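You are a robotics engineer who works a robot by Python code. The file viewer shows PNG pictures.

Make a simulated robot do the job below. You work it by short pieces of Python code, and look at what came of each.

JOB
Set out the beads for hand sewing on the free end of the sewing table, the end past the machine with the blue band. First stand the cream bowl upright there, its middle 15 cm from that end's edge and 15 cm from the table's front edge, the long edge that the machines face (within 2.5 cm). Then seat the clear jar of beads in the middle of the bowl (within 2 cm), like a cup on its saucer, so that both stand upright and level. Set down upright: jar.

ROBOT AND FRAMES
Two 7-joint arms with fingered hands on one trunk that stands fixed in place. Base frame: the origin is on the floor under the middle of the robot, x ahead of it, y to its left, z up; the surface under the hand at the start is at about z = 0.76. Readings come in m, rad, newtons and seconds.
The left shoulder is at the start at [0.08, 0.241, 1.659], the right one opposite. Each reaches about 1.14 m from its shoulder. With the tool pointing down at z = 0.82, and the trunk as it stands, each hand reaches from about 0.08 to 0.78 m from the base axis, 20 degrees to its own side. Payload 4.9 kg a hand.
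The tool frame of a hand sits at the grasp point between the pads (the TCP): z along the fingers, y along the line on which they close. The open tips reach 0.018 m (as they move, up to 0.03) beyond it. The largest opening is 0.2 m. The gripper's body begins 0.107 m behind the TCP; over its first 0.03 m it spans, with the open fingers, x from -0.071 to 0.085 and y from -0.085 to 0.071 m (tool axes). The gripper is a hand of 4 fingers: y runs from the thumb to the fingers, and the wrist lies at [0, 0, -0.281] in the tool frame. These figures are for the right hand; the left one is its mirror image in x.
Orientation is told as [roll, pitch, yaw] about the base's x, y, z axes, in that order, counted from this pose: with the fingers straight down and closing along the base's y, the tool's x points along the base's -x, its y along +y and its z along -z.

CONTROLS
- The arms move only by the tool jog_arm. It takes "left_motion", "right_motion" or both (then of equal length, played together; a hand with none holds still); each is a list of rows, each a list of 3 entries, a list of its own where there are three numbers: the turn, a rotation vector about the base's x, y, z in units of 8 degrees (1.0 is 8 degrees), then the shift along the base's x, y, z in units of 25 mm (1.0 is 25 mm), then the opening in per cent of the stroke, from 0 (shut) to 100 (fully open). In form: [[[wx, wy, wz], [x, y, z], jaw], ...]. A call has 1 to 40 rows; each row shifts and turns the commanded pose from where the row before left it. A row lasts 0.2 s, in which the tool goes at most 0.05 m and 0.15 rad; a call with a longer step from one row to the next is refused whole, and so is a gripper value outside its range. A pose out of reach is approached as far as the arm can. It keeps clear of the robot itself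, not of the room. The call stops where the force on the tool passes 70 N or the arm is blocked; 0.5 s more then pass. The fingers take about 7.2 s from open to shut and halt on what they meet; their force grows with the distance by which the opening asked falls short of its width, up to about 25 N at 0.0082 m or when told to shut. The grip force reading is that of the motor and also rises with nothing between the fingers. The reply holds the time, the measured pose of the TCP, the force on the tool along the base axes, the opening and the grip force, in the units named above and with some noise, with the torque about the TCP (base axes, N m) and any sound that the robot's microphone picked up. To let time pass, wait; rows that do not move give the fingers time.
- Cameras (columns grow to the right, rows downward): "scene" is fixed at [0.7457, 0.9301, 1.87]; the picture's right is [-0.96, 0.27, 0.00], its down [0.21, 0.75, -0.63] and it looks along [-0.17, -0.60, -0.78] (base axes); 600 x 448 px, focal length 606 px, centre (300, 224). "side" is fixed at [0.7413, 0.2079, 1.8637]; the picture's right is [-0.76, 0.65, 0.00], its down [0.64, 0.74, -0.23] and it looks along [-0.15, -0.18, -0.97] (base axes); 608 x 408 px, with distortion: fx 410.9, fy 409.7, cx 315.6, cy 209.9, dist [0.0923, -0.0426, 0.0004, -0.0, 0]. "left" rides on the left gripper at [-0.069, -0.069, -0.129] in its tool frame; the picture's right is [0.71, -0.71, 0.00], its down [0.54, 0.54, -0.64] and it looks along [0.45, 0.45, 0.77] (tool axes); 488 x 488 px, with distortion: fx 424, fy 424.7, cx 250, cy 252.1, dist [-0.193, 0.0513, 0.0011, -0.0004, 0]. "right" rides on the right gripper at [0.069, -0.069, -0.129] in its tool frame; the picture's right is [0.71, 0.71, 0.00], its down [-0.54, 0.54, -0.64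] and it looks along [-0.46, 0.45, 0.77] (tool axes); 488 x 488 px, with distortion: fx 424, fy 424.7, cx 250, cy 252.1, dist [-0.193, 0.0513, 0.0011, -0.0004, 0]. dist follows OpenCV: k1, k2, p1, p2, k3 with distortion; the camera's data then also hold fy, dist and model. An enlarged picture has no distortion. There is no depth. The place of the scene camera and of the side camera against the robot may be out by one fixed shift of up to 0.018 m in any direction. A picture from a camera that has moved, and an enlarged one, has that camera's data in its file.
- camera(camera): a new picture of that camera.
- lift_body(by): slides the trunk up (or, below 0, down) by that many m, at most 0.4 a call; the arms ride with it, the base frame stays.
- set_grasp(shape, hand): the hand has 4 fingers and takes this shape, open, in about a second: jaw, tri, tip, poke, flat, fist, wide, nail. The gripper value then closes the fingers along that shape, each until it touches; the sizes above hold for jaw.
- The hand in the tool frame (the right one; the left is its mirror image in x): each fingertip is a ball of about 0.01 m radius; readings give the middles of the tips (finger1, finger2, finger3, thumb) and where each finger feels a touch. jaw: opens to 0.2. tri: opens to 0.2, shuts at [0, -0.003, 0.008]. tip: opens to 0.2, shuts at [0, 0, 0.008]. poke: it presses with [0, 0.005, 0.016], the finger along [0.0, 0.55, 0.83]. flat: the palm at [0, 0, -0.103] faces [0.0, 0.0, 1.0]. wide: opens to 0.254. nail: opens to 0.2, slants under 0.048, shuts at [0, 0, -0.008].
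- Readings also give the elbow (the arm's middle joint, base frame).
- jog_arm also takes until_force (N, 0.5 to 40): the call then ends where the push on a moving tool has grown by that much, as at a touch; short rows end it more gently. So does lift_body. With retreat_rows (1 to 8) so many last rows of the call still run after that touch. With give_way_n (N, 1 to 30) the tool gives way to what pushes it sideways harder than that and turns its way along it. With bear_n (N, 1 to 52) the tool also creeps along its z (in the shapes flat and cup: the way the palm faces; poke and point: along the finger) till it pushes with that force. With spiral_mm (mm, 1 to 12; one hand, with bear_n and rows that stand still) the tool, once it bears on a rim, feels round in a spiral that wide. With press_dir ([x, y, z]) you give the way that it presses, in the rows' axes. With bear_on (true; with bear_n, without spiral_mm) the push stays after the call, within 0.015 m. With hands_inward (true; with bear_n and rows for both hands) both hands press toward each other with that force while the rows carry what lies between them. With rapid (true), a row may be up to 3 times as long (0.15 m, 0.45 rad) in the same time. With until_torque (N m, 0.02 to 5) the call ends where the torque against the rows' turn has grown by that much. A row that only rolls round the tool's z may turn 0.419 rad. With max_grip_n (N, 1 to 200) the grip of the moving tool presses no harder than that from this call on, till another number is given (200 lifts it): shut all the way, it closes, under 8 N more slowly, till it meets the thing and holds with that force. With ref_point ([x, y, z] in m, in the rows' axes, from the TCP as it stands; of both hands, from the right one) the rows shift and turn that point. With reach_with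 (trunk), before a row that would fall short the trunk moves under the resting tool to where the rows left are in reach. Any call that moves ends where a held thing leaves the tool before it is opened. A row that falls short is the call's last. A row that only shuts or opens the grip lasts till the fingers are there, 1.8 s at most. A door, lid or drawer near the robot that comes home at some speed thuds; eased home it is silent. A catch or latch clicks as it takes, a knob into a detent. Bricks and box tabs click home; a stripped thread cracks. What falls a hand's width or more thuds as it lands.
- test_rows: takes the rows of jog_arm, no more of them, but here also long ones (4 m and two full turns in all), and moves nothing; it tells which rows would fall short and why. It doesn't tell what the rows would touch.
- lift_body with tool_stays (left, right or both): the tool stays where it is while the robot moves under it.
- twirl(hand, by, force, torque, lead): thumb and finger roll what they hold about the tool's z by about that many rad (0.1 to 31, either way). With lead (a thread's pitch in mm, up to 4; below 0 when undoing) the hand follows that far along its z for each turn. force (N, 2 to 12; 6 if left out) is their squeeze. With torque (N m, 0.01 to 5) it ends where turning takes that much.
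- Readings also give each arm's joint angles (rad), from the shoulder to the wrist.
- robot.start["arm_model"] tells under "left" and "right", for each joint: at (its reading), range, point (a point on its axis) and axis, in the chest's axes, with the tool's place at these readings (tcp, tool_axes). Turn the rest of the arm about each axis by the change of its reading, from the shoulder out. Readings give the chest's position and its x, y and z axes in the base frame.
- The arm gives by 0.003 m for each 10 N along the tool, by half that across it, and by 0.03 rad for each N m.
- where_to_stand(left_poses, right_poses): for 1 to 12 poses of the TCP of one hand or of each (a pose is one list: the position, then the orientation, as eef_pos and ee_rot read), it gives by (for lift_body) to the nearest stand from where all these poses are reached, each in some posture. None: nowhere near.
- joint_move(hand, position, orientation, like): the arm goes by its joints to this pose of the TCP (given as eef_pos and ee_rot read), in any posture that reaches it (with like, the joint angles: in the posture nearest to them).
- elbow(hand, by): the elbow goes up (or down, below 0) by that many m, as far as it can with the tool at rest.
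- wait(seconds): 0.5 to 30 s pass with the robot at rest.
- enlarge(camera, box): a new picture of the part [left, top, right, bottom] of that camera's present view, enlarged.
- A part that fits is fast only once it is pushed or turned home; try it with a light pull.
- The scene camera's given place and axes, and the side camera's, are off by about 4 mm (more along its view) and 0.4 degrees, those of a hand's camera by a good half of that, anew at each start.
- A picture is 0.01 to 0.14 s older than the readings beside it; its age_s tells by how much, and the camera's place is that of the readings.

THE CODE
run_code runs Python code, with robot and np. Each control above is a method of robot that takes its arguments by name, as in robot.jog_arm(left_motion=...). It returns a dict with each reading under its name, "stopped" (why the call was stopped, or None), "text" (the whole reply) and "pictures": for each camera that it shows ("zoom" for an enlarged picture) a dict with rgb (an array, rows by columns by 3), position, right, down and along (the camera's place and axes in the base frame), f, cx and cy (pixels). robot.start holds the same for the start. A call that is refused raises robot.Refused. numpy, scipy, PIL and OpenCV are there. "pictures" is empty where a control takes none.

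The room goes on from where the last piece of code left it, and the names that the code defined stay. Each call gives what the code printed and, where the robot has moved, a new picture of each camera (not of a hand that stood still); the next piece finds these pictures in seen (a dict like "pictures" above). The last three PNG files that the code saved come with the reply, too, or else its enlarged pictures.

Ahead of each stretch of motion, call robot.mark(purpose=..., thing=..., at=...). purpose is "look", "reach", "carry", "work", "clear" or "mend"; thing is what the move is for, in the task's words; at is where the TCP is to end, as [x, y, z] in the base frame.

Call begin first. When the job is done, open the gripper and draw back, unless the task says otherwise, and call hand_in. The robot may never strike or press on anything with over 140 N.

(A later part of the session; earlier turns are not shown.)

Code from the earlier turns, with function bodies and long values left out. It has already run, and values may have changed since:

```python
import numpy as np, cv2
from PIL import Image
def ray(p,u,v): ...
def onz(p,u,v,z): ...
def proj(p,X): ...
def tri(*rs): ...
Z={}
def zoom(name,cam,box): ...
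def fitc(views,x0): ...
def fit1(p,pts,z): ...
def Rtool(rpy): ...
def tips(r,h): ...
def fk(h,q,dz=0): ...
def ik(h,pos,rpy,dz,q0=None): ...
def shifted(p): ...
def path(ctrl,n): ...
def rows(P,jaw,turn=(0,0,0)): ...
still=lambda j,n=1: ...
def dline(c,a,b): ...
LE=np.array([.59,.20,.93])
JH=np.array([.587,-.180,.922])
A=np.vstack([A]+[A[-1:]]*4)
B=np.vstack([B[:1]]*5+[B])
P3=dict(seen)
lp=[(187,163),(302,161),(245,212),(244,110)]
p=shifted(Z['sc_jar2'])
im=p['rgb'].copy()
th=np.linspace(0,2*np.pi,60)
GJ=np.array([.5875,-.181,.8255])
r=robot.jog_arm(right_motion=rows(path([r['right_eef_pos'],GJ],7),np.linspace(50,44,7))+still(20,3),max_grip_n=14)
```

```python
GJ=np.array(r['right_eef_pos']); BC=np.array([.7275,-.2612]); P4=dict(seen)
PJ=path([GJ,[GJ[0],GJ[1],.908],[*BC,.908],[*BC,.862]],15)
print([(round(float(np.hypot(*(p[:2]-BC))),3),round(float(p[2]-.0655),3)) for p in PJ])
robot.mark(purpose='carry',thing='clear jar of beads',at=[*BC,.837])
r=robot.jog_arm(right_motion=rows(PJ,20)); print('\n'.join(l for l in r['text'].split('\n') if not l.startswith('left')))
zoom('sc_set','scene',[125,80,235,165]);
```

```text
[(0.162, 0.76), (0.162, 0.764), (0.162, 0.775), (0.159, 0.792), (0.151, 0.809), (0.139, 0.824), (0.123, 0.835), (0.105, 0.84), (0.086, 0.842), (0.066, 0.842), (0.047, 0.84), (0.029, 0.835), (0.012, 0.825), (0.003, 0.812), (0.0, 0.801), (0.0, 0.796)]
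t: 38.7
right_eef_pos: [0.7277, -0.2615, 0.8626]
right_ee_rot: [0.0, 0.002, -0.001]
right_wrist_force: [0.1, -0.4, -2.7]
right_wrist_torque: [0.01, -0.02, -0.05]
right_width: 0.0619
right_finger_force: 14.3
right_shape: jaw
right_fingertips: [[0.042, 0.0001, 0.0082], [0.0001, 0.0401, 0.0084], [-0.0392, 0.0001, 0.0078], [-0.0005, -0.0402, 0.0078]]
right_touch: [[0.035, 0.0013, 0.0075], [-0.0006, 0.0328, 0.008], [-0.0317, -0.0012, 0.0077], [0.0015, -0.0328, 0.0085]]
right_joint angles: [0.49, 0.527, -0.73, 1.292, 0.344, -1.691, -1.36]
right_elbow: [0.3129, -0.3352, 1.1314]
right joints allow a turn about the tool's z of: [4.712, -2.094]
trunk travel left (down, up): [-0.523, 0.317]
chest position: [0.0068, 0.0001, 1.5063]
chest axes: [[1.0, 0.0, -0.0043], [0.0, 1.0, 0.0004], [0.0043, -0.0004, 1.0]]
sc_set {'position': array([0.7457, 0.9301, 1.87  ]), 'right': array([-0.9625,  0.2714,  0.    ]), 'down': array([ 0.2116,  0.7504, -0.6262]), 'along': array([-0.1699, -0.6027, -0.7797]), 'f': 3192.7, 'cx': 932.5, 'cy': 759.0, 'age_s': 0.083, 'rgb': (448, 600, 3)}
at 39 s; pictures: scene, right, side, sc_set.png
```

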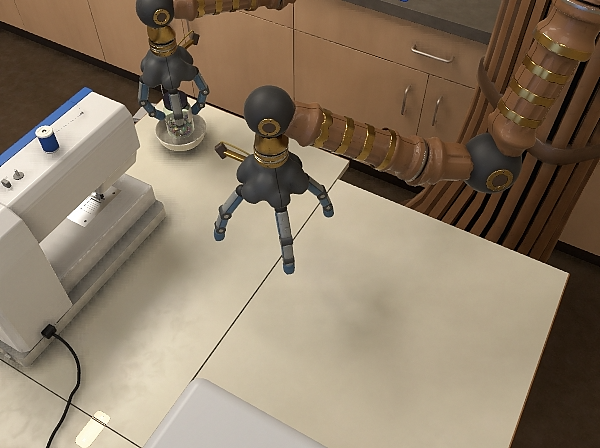

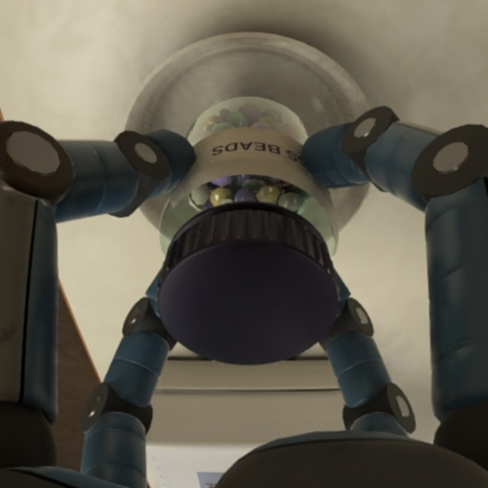

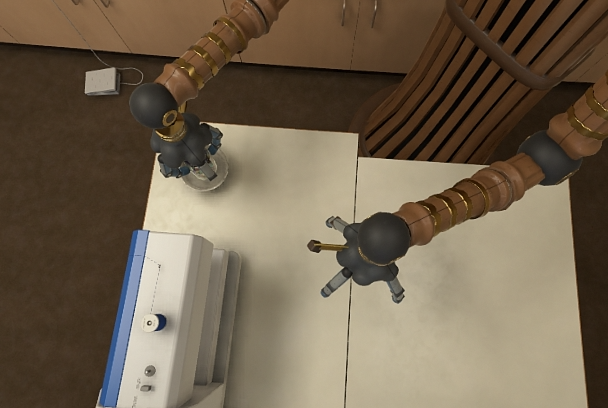

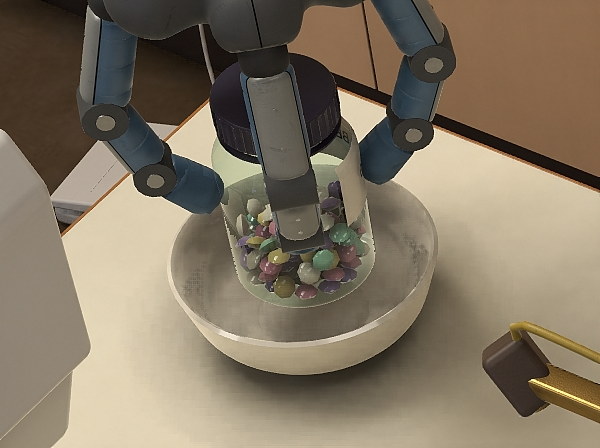

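```python
p=seen['right']; im=cv2.resize(p['rgb'],None,fx=2,fy=2,interpolation=cv2.INTER_CUBIC)
tcp=np.array(r['right_eef_pos'])
print('bowl',fit1(p,[(249,32),(125,127),(371,110),(160,63),(338,63),(150,222),(350,222)],.807))
print('lid',fit1(p,[(158,302),(339,302),(248,365),(248,240)],tcp[2]+.0425),tcp)
for c,z,rad in [(tcp,.807,.0643),(tcp,tcp[2]+.0425,.028)]:
    uv=proj(p,np.c_[c[0]+rad*np.cos(th),c[1]+rad*np.sin(th),th*0+z])*2
    for u in uv: cv2.circle(im,tuple(int(x) for x in u.round()),1,(255,0,0),-1)
Image.fromarray(im).save('ov.png')
```

```text
bowl (array([ 0.7285, -0.2616,  0.0632]), np.float64(0.0008))
lid (array([ 0.7259, -0.2651,  0.0273]), np.float64(0.0001)) [ 0.7277 -0.2615  0.8626]
at 39 s; pictures: ov.png
```

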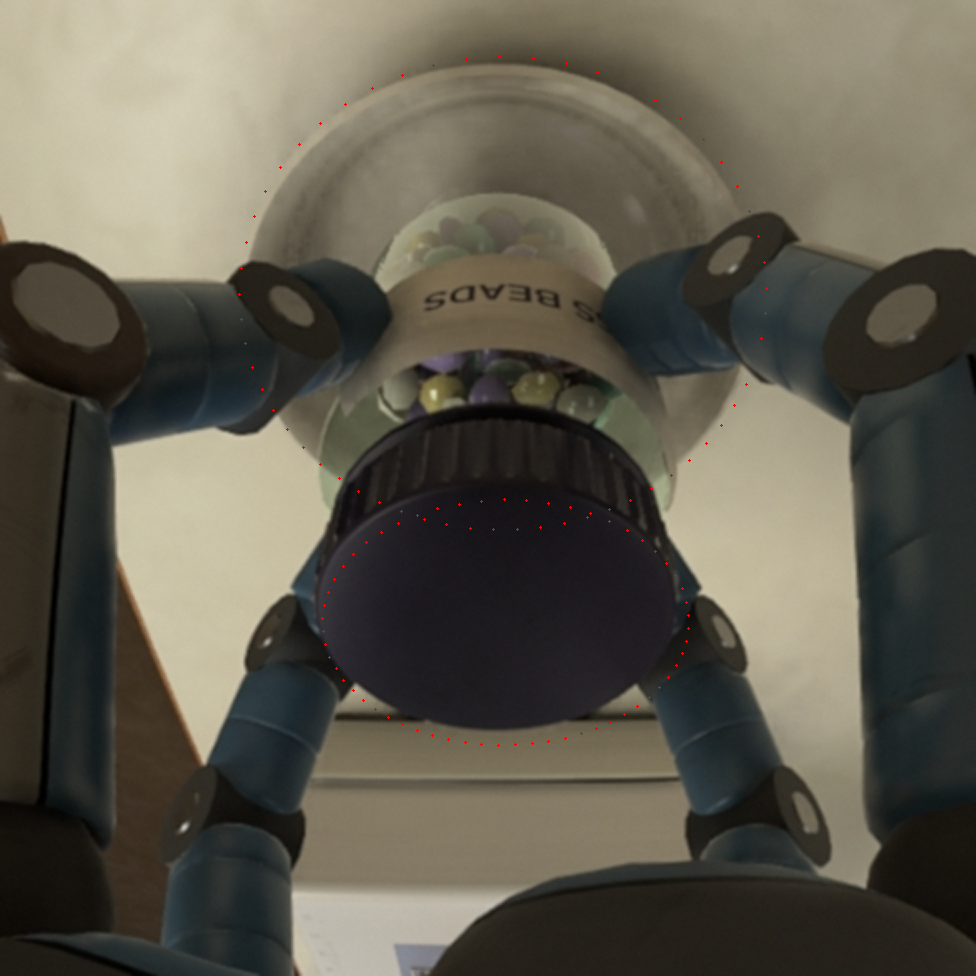

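```python
P=np.array([tcp,tcp+[.0006,.0009,-.005],tcp+[.0012,.0018,-.010],tcp+[.0012,.0018,-.015],tcp+[.0012,.0018,-.019]]+[tcp+[.0012,.0018,-.019-.002*i] for i in range(1,8)])
r=robot.jog_arm(right_motion=rows(P,20),until_force=3); print('\n'.join(l for l in r['text'].split('\n') if not l.startswith('left')))
zoom('sc_set','scene',[125,80,235,165]);
```

```text
t: 41.6
right_eef_pos: [0.7287, -0.2602, 0.8329]
right_ee_rot: [0.0, 0.002, -0.001]
right_wrist_force: [-0.4, -0.6, -2.3]
right_wrist_torque: [-0.05, 0.0, 0.0]
right_width: 0.062
right_finger_force: 14.5
right_shape: jaw
right_fingertips: [[0.042, 0.0001, 0.0082], [0.0001, 0.0401, 0.0084], [-0.0396, -0.0004, 0.0065], [0.0, -0.0413, 0.008]]
right_touch: [[0.0349, 0.0008, 0.0089], [-0.0014, 0.0331, 0.0079], [-0.0313, -0.0016, 0.0065], [0.001, -0.0341, 0.008]]
right_joint angles: [0.471, 0.525, -0.73, 1.218, 0.34, -1.621, -1.365]
right_elbow: [0.3188, -0.3313, 1.1352]
right joints allow a turn about the tool's z of: [4.712, -1.92]
trunk travel left (down, up): [-0.524, 0.316]
chest position: [0.0069, 0.0001, 1.5062]
chest axes: [[1.0, 0.0, -0.0044], [0.0, 1.0, 0.0004], [0.0044, -0.0004, 1.0]]
stopped in row 11 (right hand): the force on the tool changed by as much as was asked; the commanded pose now lies on the row's line, as far along as the tool got
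sc_set {'position': array([0.7457, 0.9301, 1.87  ]), 'right': array([-0.9625,  0.2714,  0.    ]), 'down': array([ 0.2116,  0.7504, -0.6262]), 'along': array([-0.1699, -0.6027, -0.7797]), 'f': 3192.7, 'cx': 932.5, 'cy': 759.0, 'age_s': 0.081, 'rgb': (448, 600, 3)}
at 42 s; pictures: scene, right, side, sc_set.png
```

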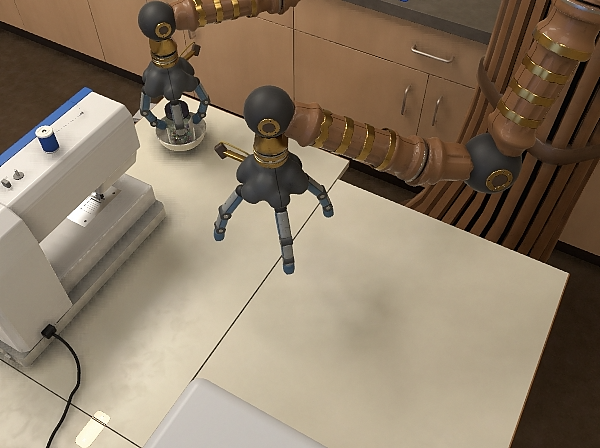

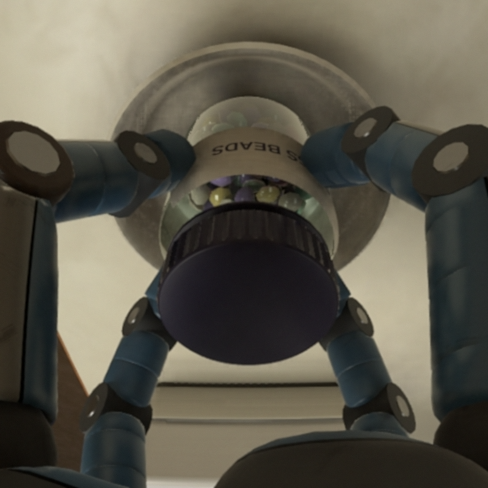

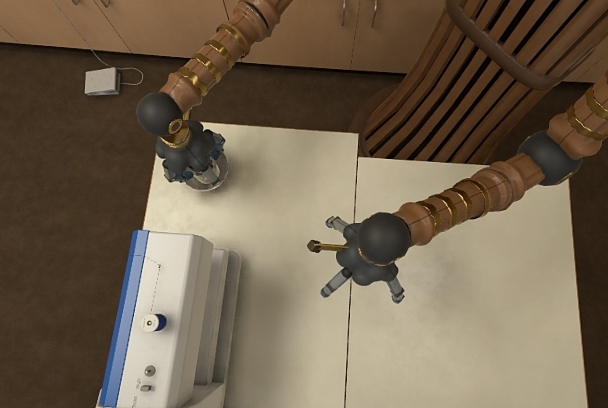

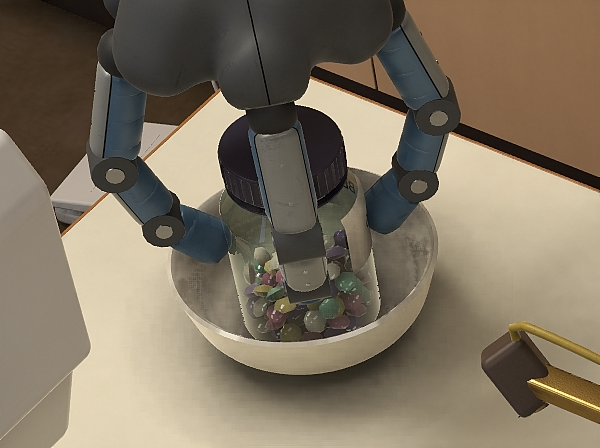

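```python
c=np.array(r['right_eef_pos']); E=[.59,-.38,.935]
robot.mark(purpose='clear',thing='clear jar of beads',at=E)
PE=path([c,[c[0],c[1],.89],[c[0],c[1],.945],E],16)
jw=np.where(PE[1:,2]>.86,100,55)
r=robot.jog_arm(right_motion=still(48,1)+rows(PE,jw)); print('\n'.join(l for l in r['text'].split('\n') if not l.startswith('left')))
zoom('sc_fin','scene',[125,80,235,165]); zoom('sd_fin','side',[140,105,270,205]);
```

```text
t: 46.7
right_eef_pos: [0.5888, -0.3792, 0.9352]
right_ee_rot: [0.0, 0.0, -0.001]
right_wrist_force: [-0.2, 0.0, 0.2]
right_wrist_torque: [0.03, 0.0, 0.0]
right_width: 0.2003
right_finger_force: 0.1
right_shape: jaw
right_fingertips: [[0.1094, 0.0002, 0.0085], [0.0003, 0.1112, 0.0076], [-0.1098, 0.0002, 0.0083], [-0.0003, -0.11, 0.0089]]
right_joint angles: [0.871, 0.264, -0.717, 1.808, 0.188, -1.998, -1.662]
right_elbow: [0.1924, -0.3369, 1.0824]
right joints allow a turn about the tool's z of: [4.887, -2.269]
trunk travel left (down, up): [-0.524, 0.316]
chest position: [0.0052, -0.0012, 1.505]
chest axes: [[1.0, 0.0, -0.0035], [0.0, 1.0, 0.0005], [0.0035, -0.0005, 1.0]]
sc_fin {'position': array([0.7457, 0.9301, 1.87  ]), 'right': array([-0.9625,  0.2714,  0.    ]), 'down': array([ 0.2116,  0.7504, -0.6262]), 'along': array([-0.1699, -0.6027, -0.7797]), 'f': 3192.7, 'cx': 932.5, 'cy': 759.0, 'age_s': 0.082, 'rgb': (448, 600, 3)}
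sd_fin {'position': array([0.7413, 0.2079, 1.8637]), 'right': array([-0.7564,  0.6541,  0.    ]), 'down': array([ 0.636 ,  0.7354, -0.2339]), 'along': array([-0.153 , -0.1769, -0.9723]), 'f': 1687.8, 'cx': 752.4, 'cy': 429.4, 'age_s': 0.08, 'rgb': (410, 608, 3)}
at 47 s; pictures: scene, right, side, sc_fin.png, sd_fin.png
```

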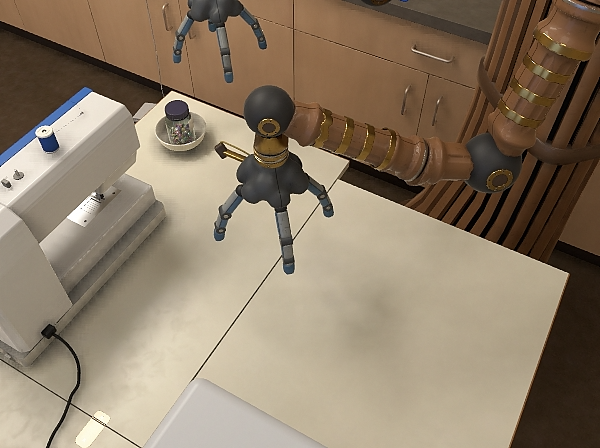

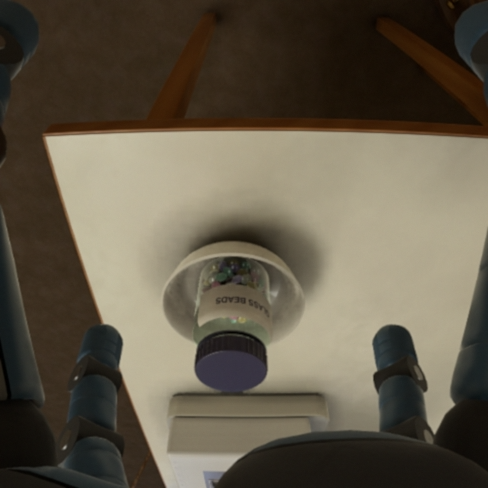

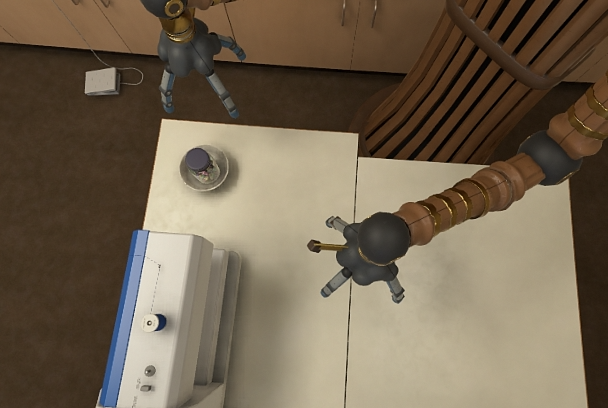

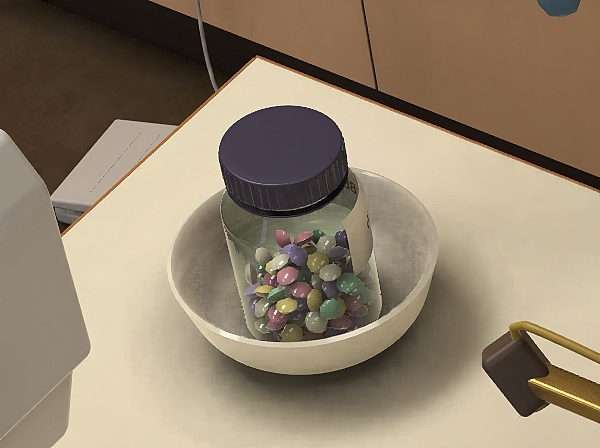

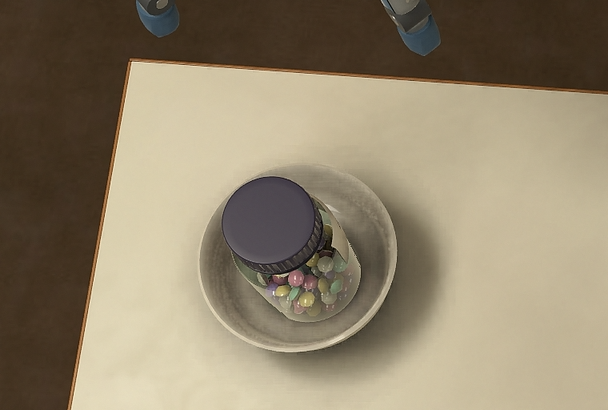

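```python
a=shifted(Z['sc_fin']); s=shifted(Z['sd_fin'])
L,e=fitc([(a,[(219,151),(343,140),(285,106),(277,184)]),(s,[(222,221),(315,219),(270,177),(266,264)])],[.73,-.26,.875,.028]); print('lid',L,e)
Bw,e=fitc([(a,[(167,267),(438,244),(290,347),(200,320),(400,316),(400,186)]),(s,[(197,260),(398,256),(295,352),(302,163)])],[.73,-.26,.806,.064]); print('bowl',Bw,e)
print('end',dline(Bw,onz(s,130,59,.761),onz(s,607,91,.761)),'front',dline(Bw,onz(s,130,59,.761),onz(s,67,409,.761)),'offset',(L-Bw)[:2])
out=[]
for p in (a,s):
    im=p['rgb'].copy()
    for z,rad in [(L[2],.028),(L[2]-.037,.0335),(L[2]-.105,.0335)]:
        uv=proj(p,np.c_[L[0]+rad*np.cos(th),L[1]+rad*np.sin(th),th*0+z]); cv2.polylines(im,[uv.round().astype(np.int32)],True,(255,0,0),1)
    out.append(im[80:400,140:460])
Image.fromarray(cv2.resize(np.hstack(out),None,fx=2,fy=2)).save('fin.png')
```

```text
lid [ 0.7272 -0.2579  0.8759  0.0282] 0.0011
bowl [ 0.7265 -0.259   0.8068  0.0648] 0.0019
end 0.15050711821906604 front 0.15250980486578017 offset [0.0007 0.0011]
at 47 s; pictures: fin.png
```

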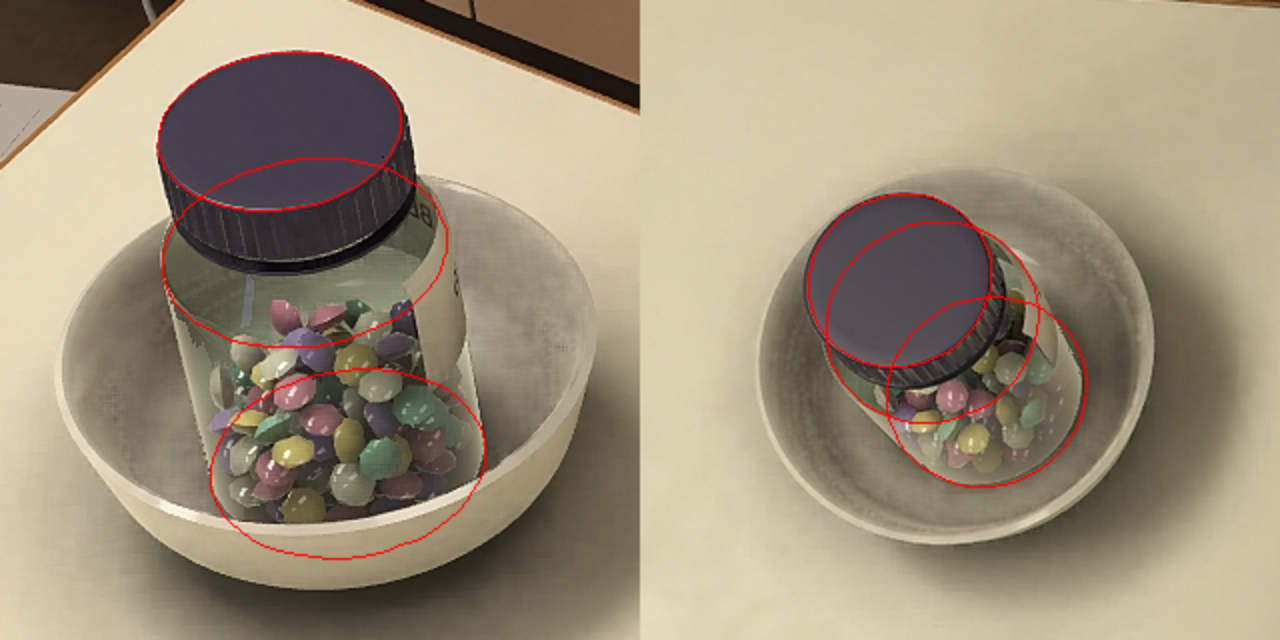

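Request:
hand_in()

```text
Handed in.
```

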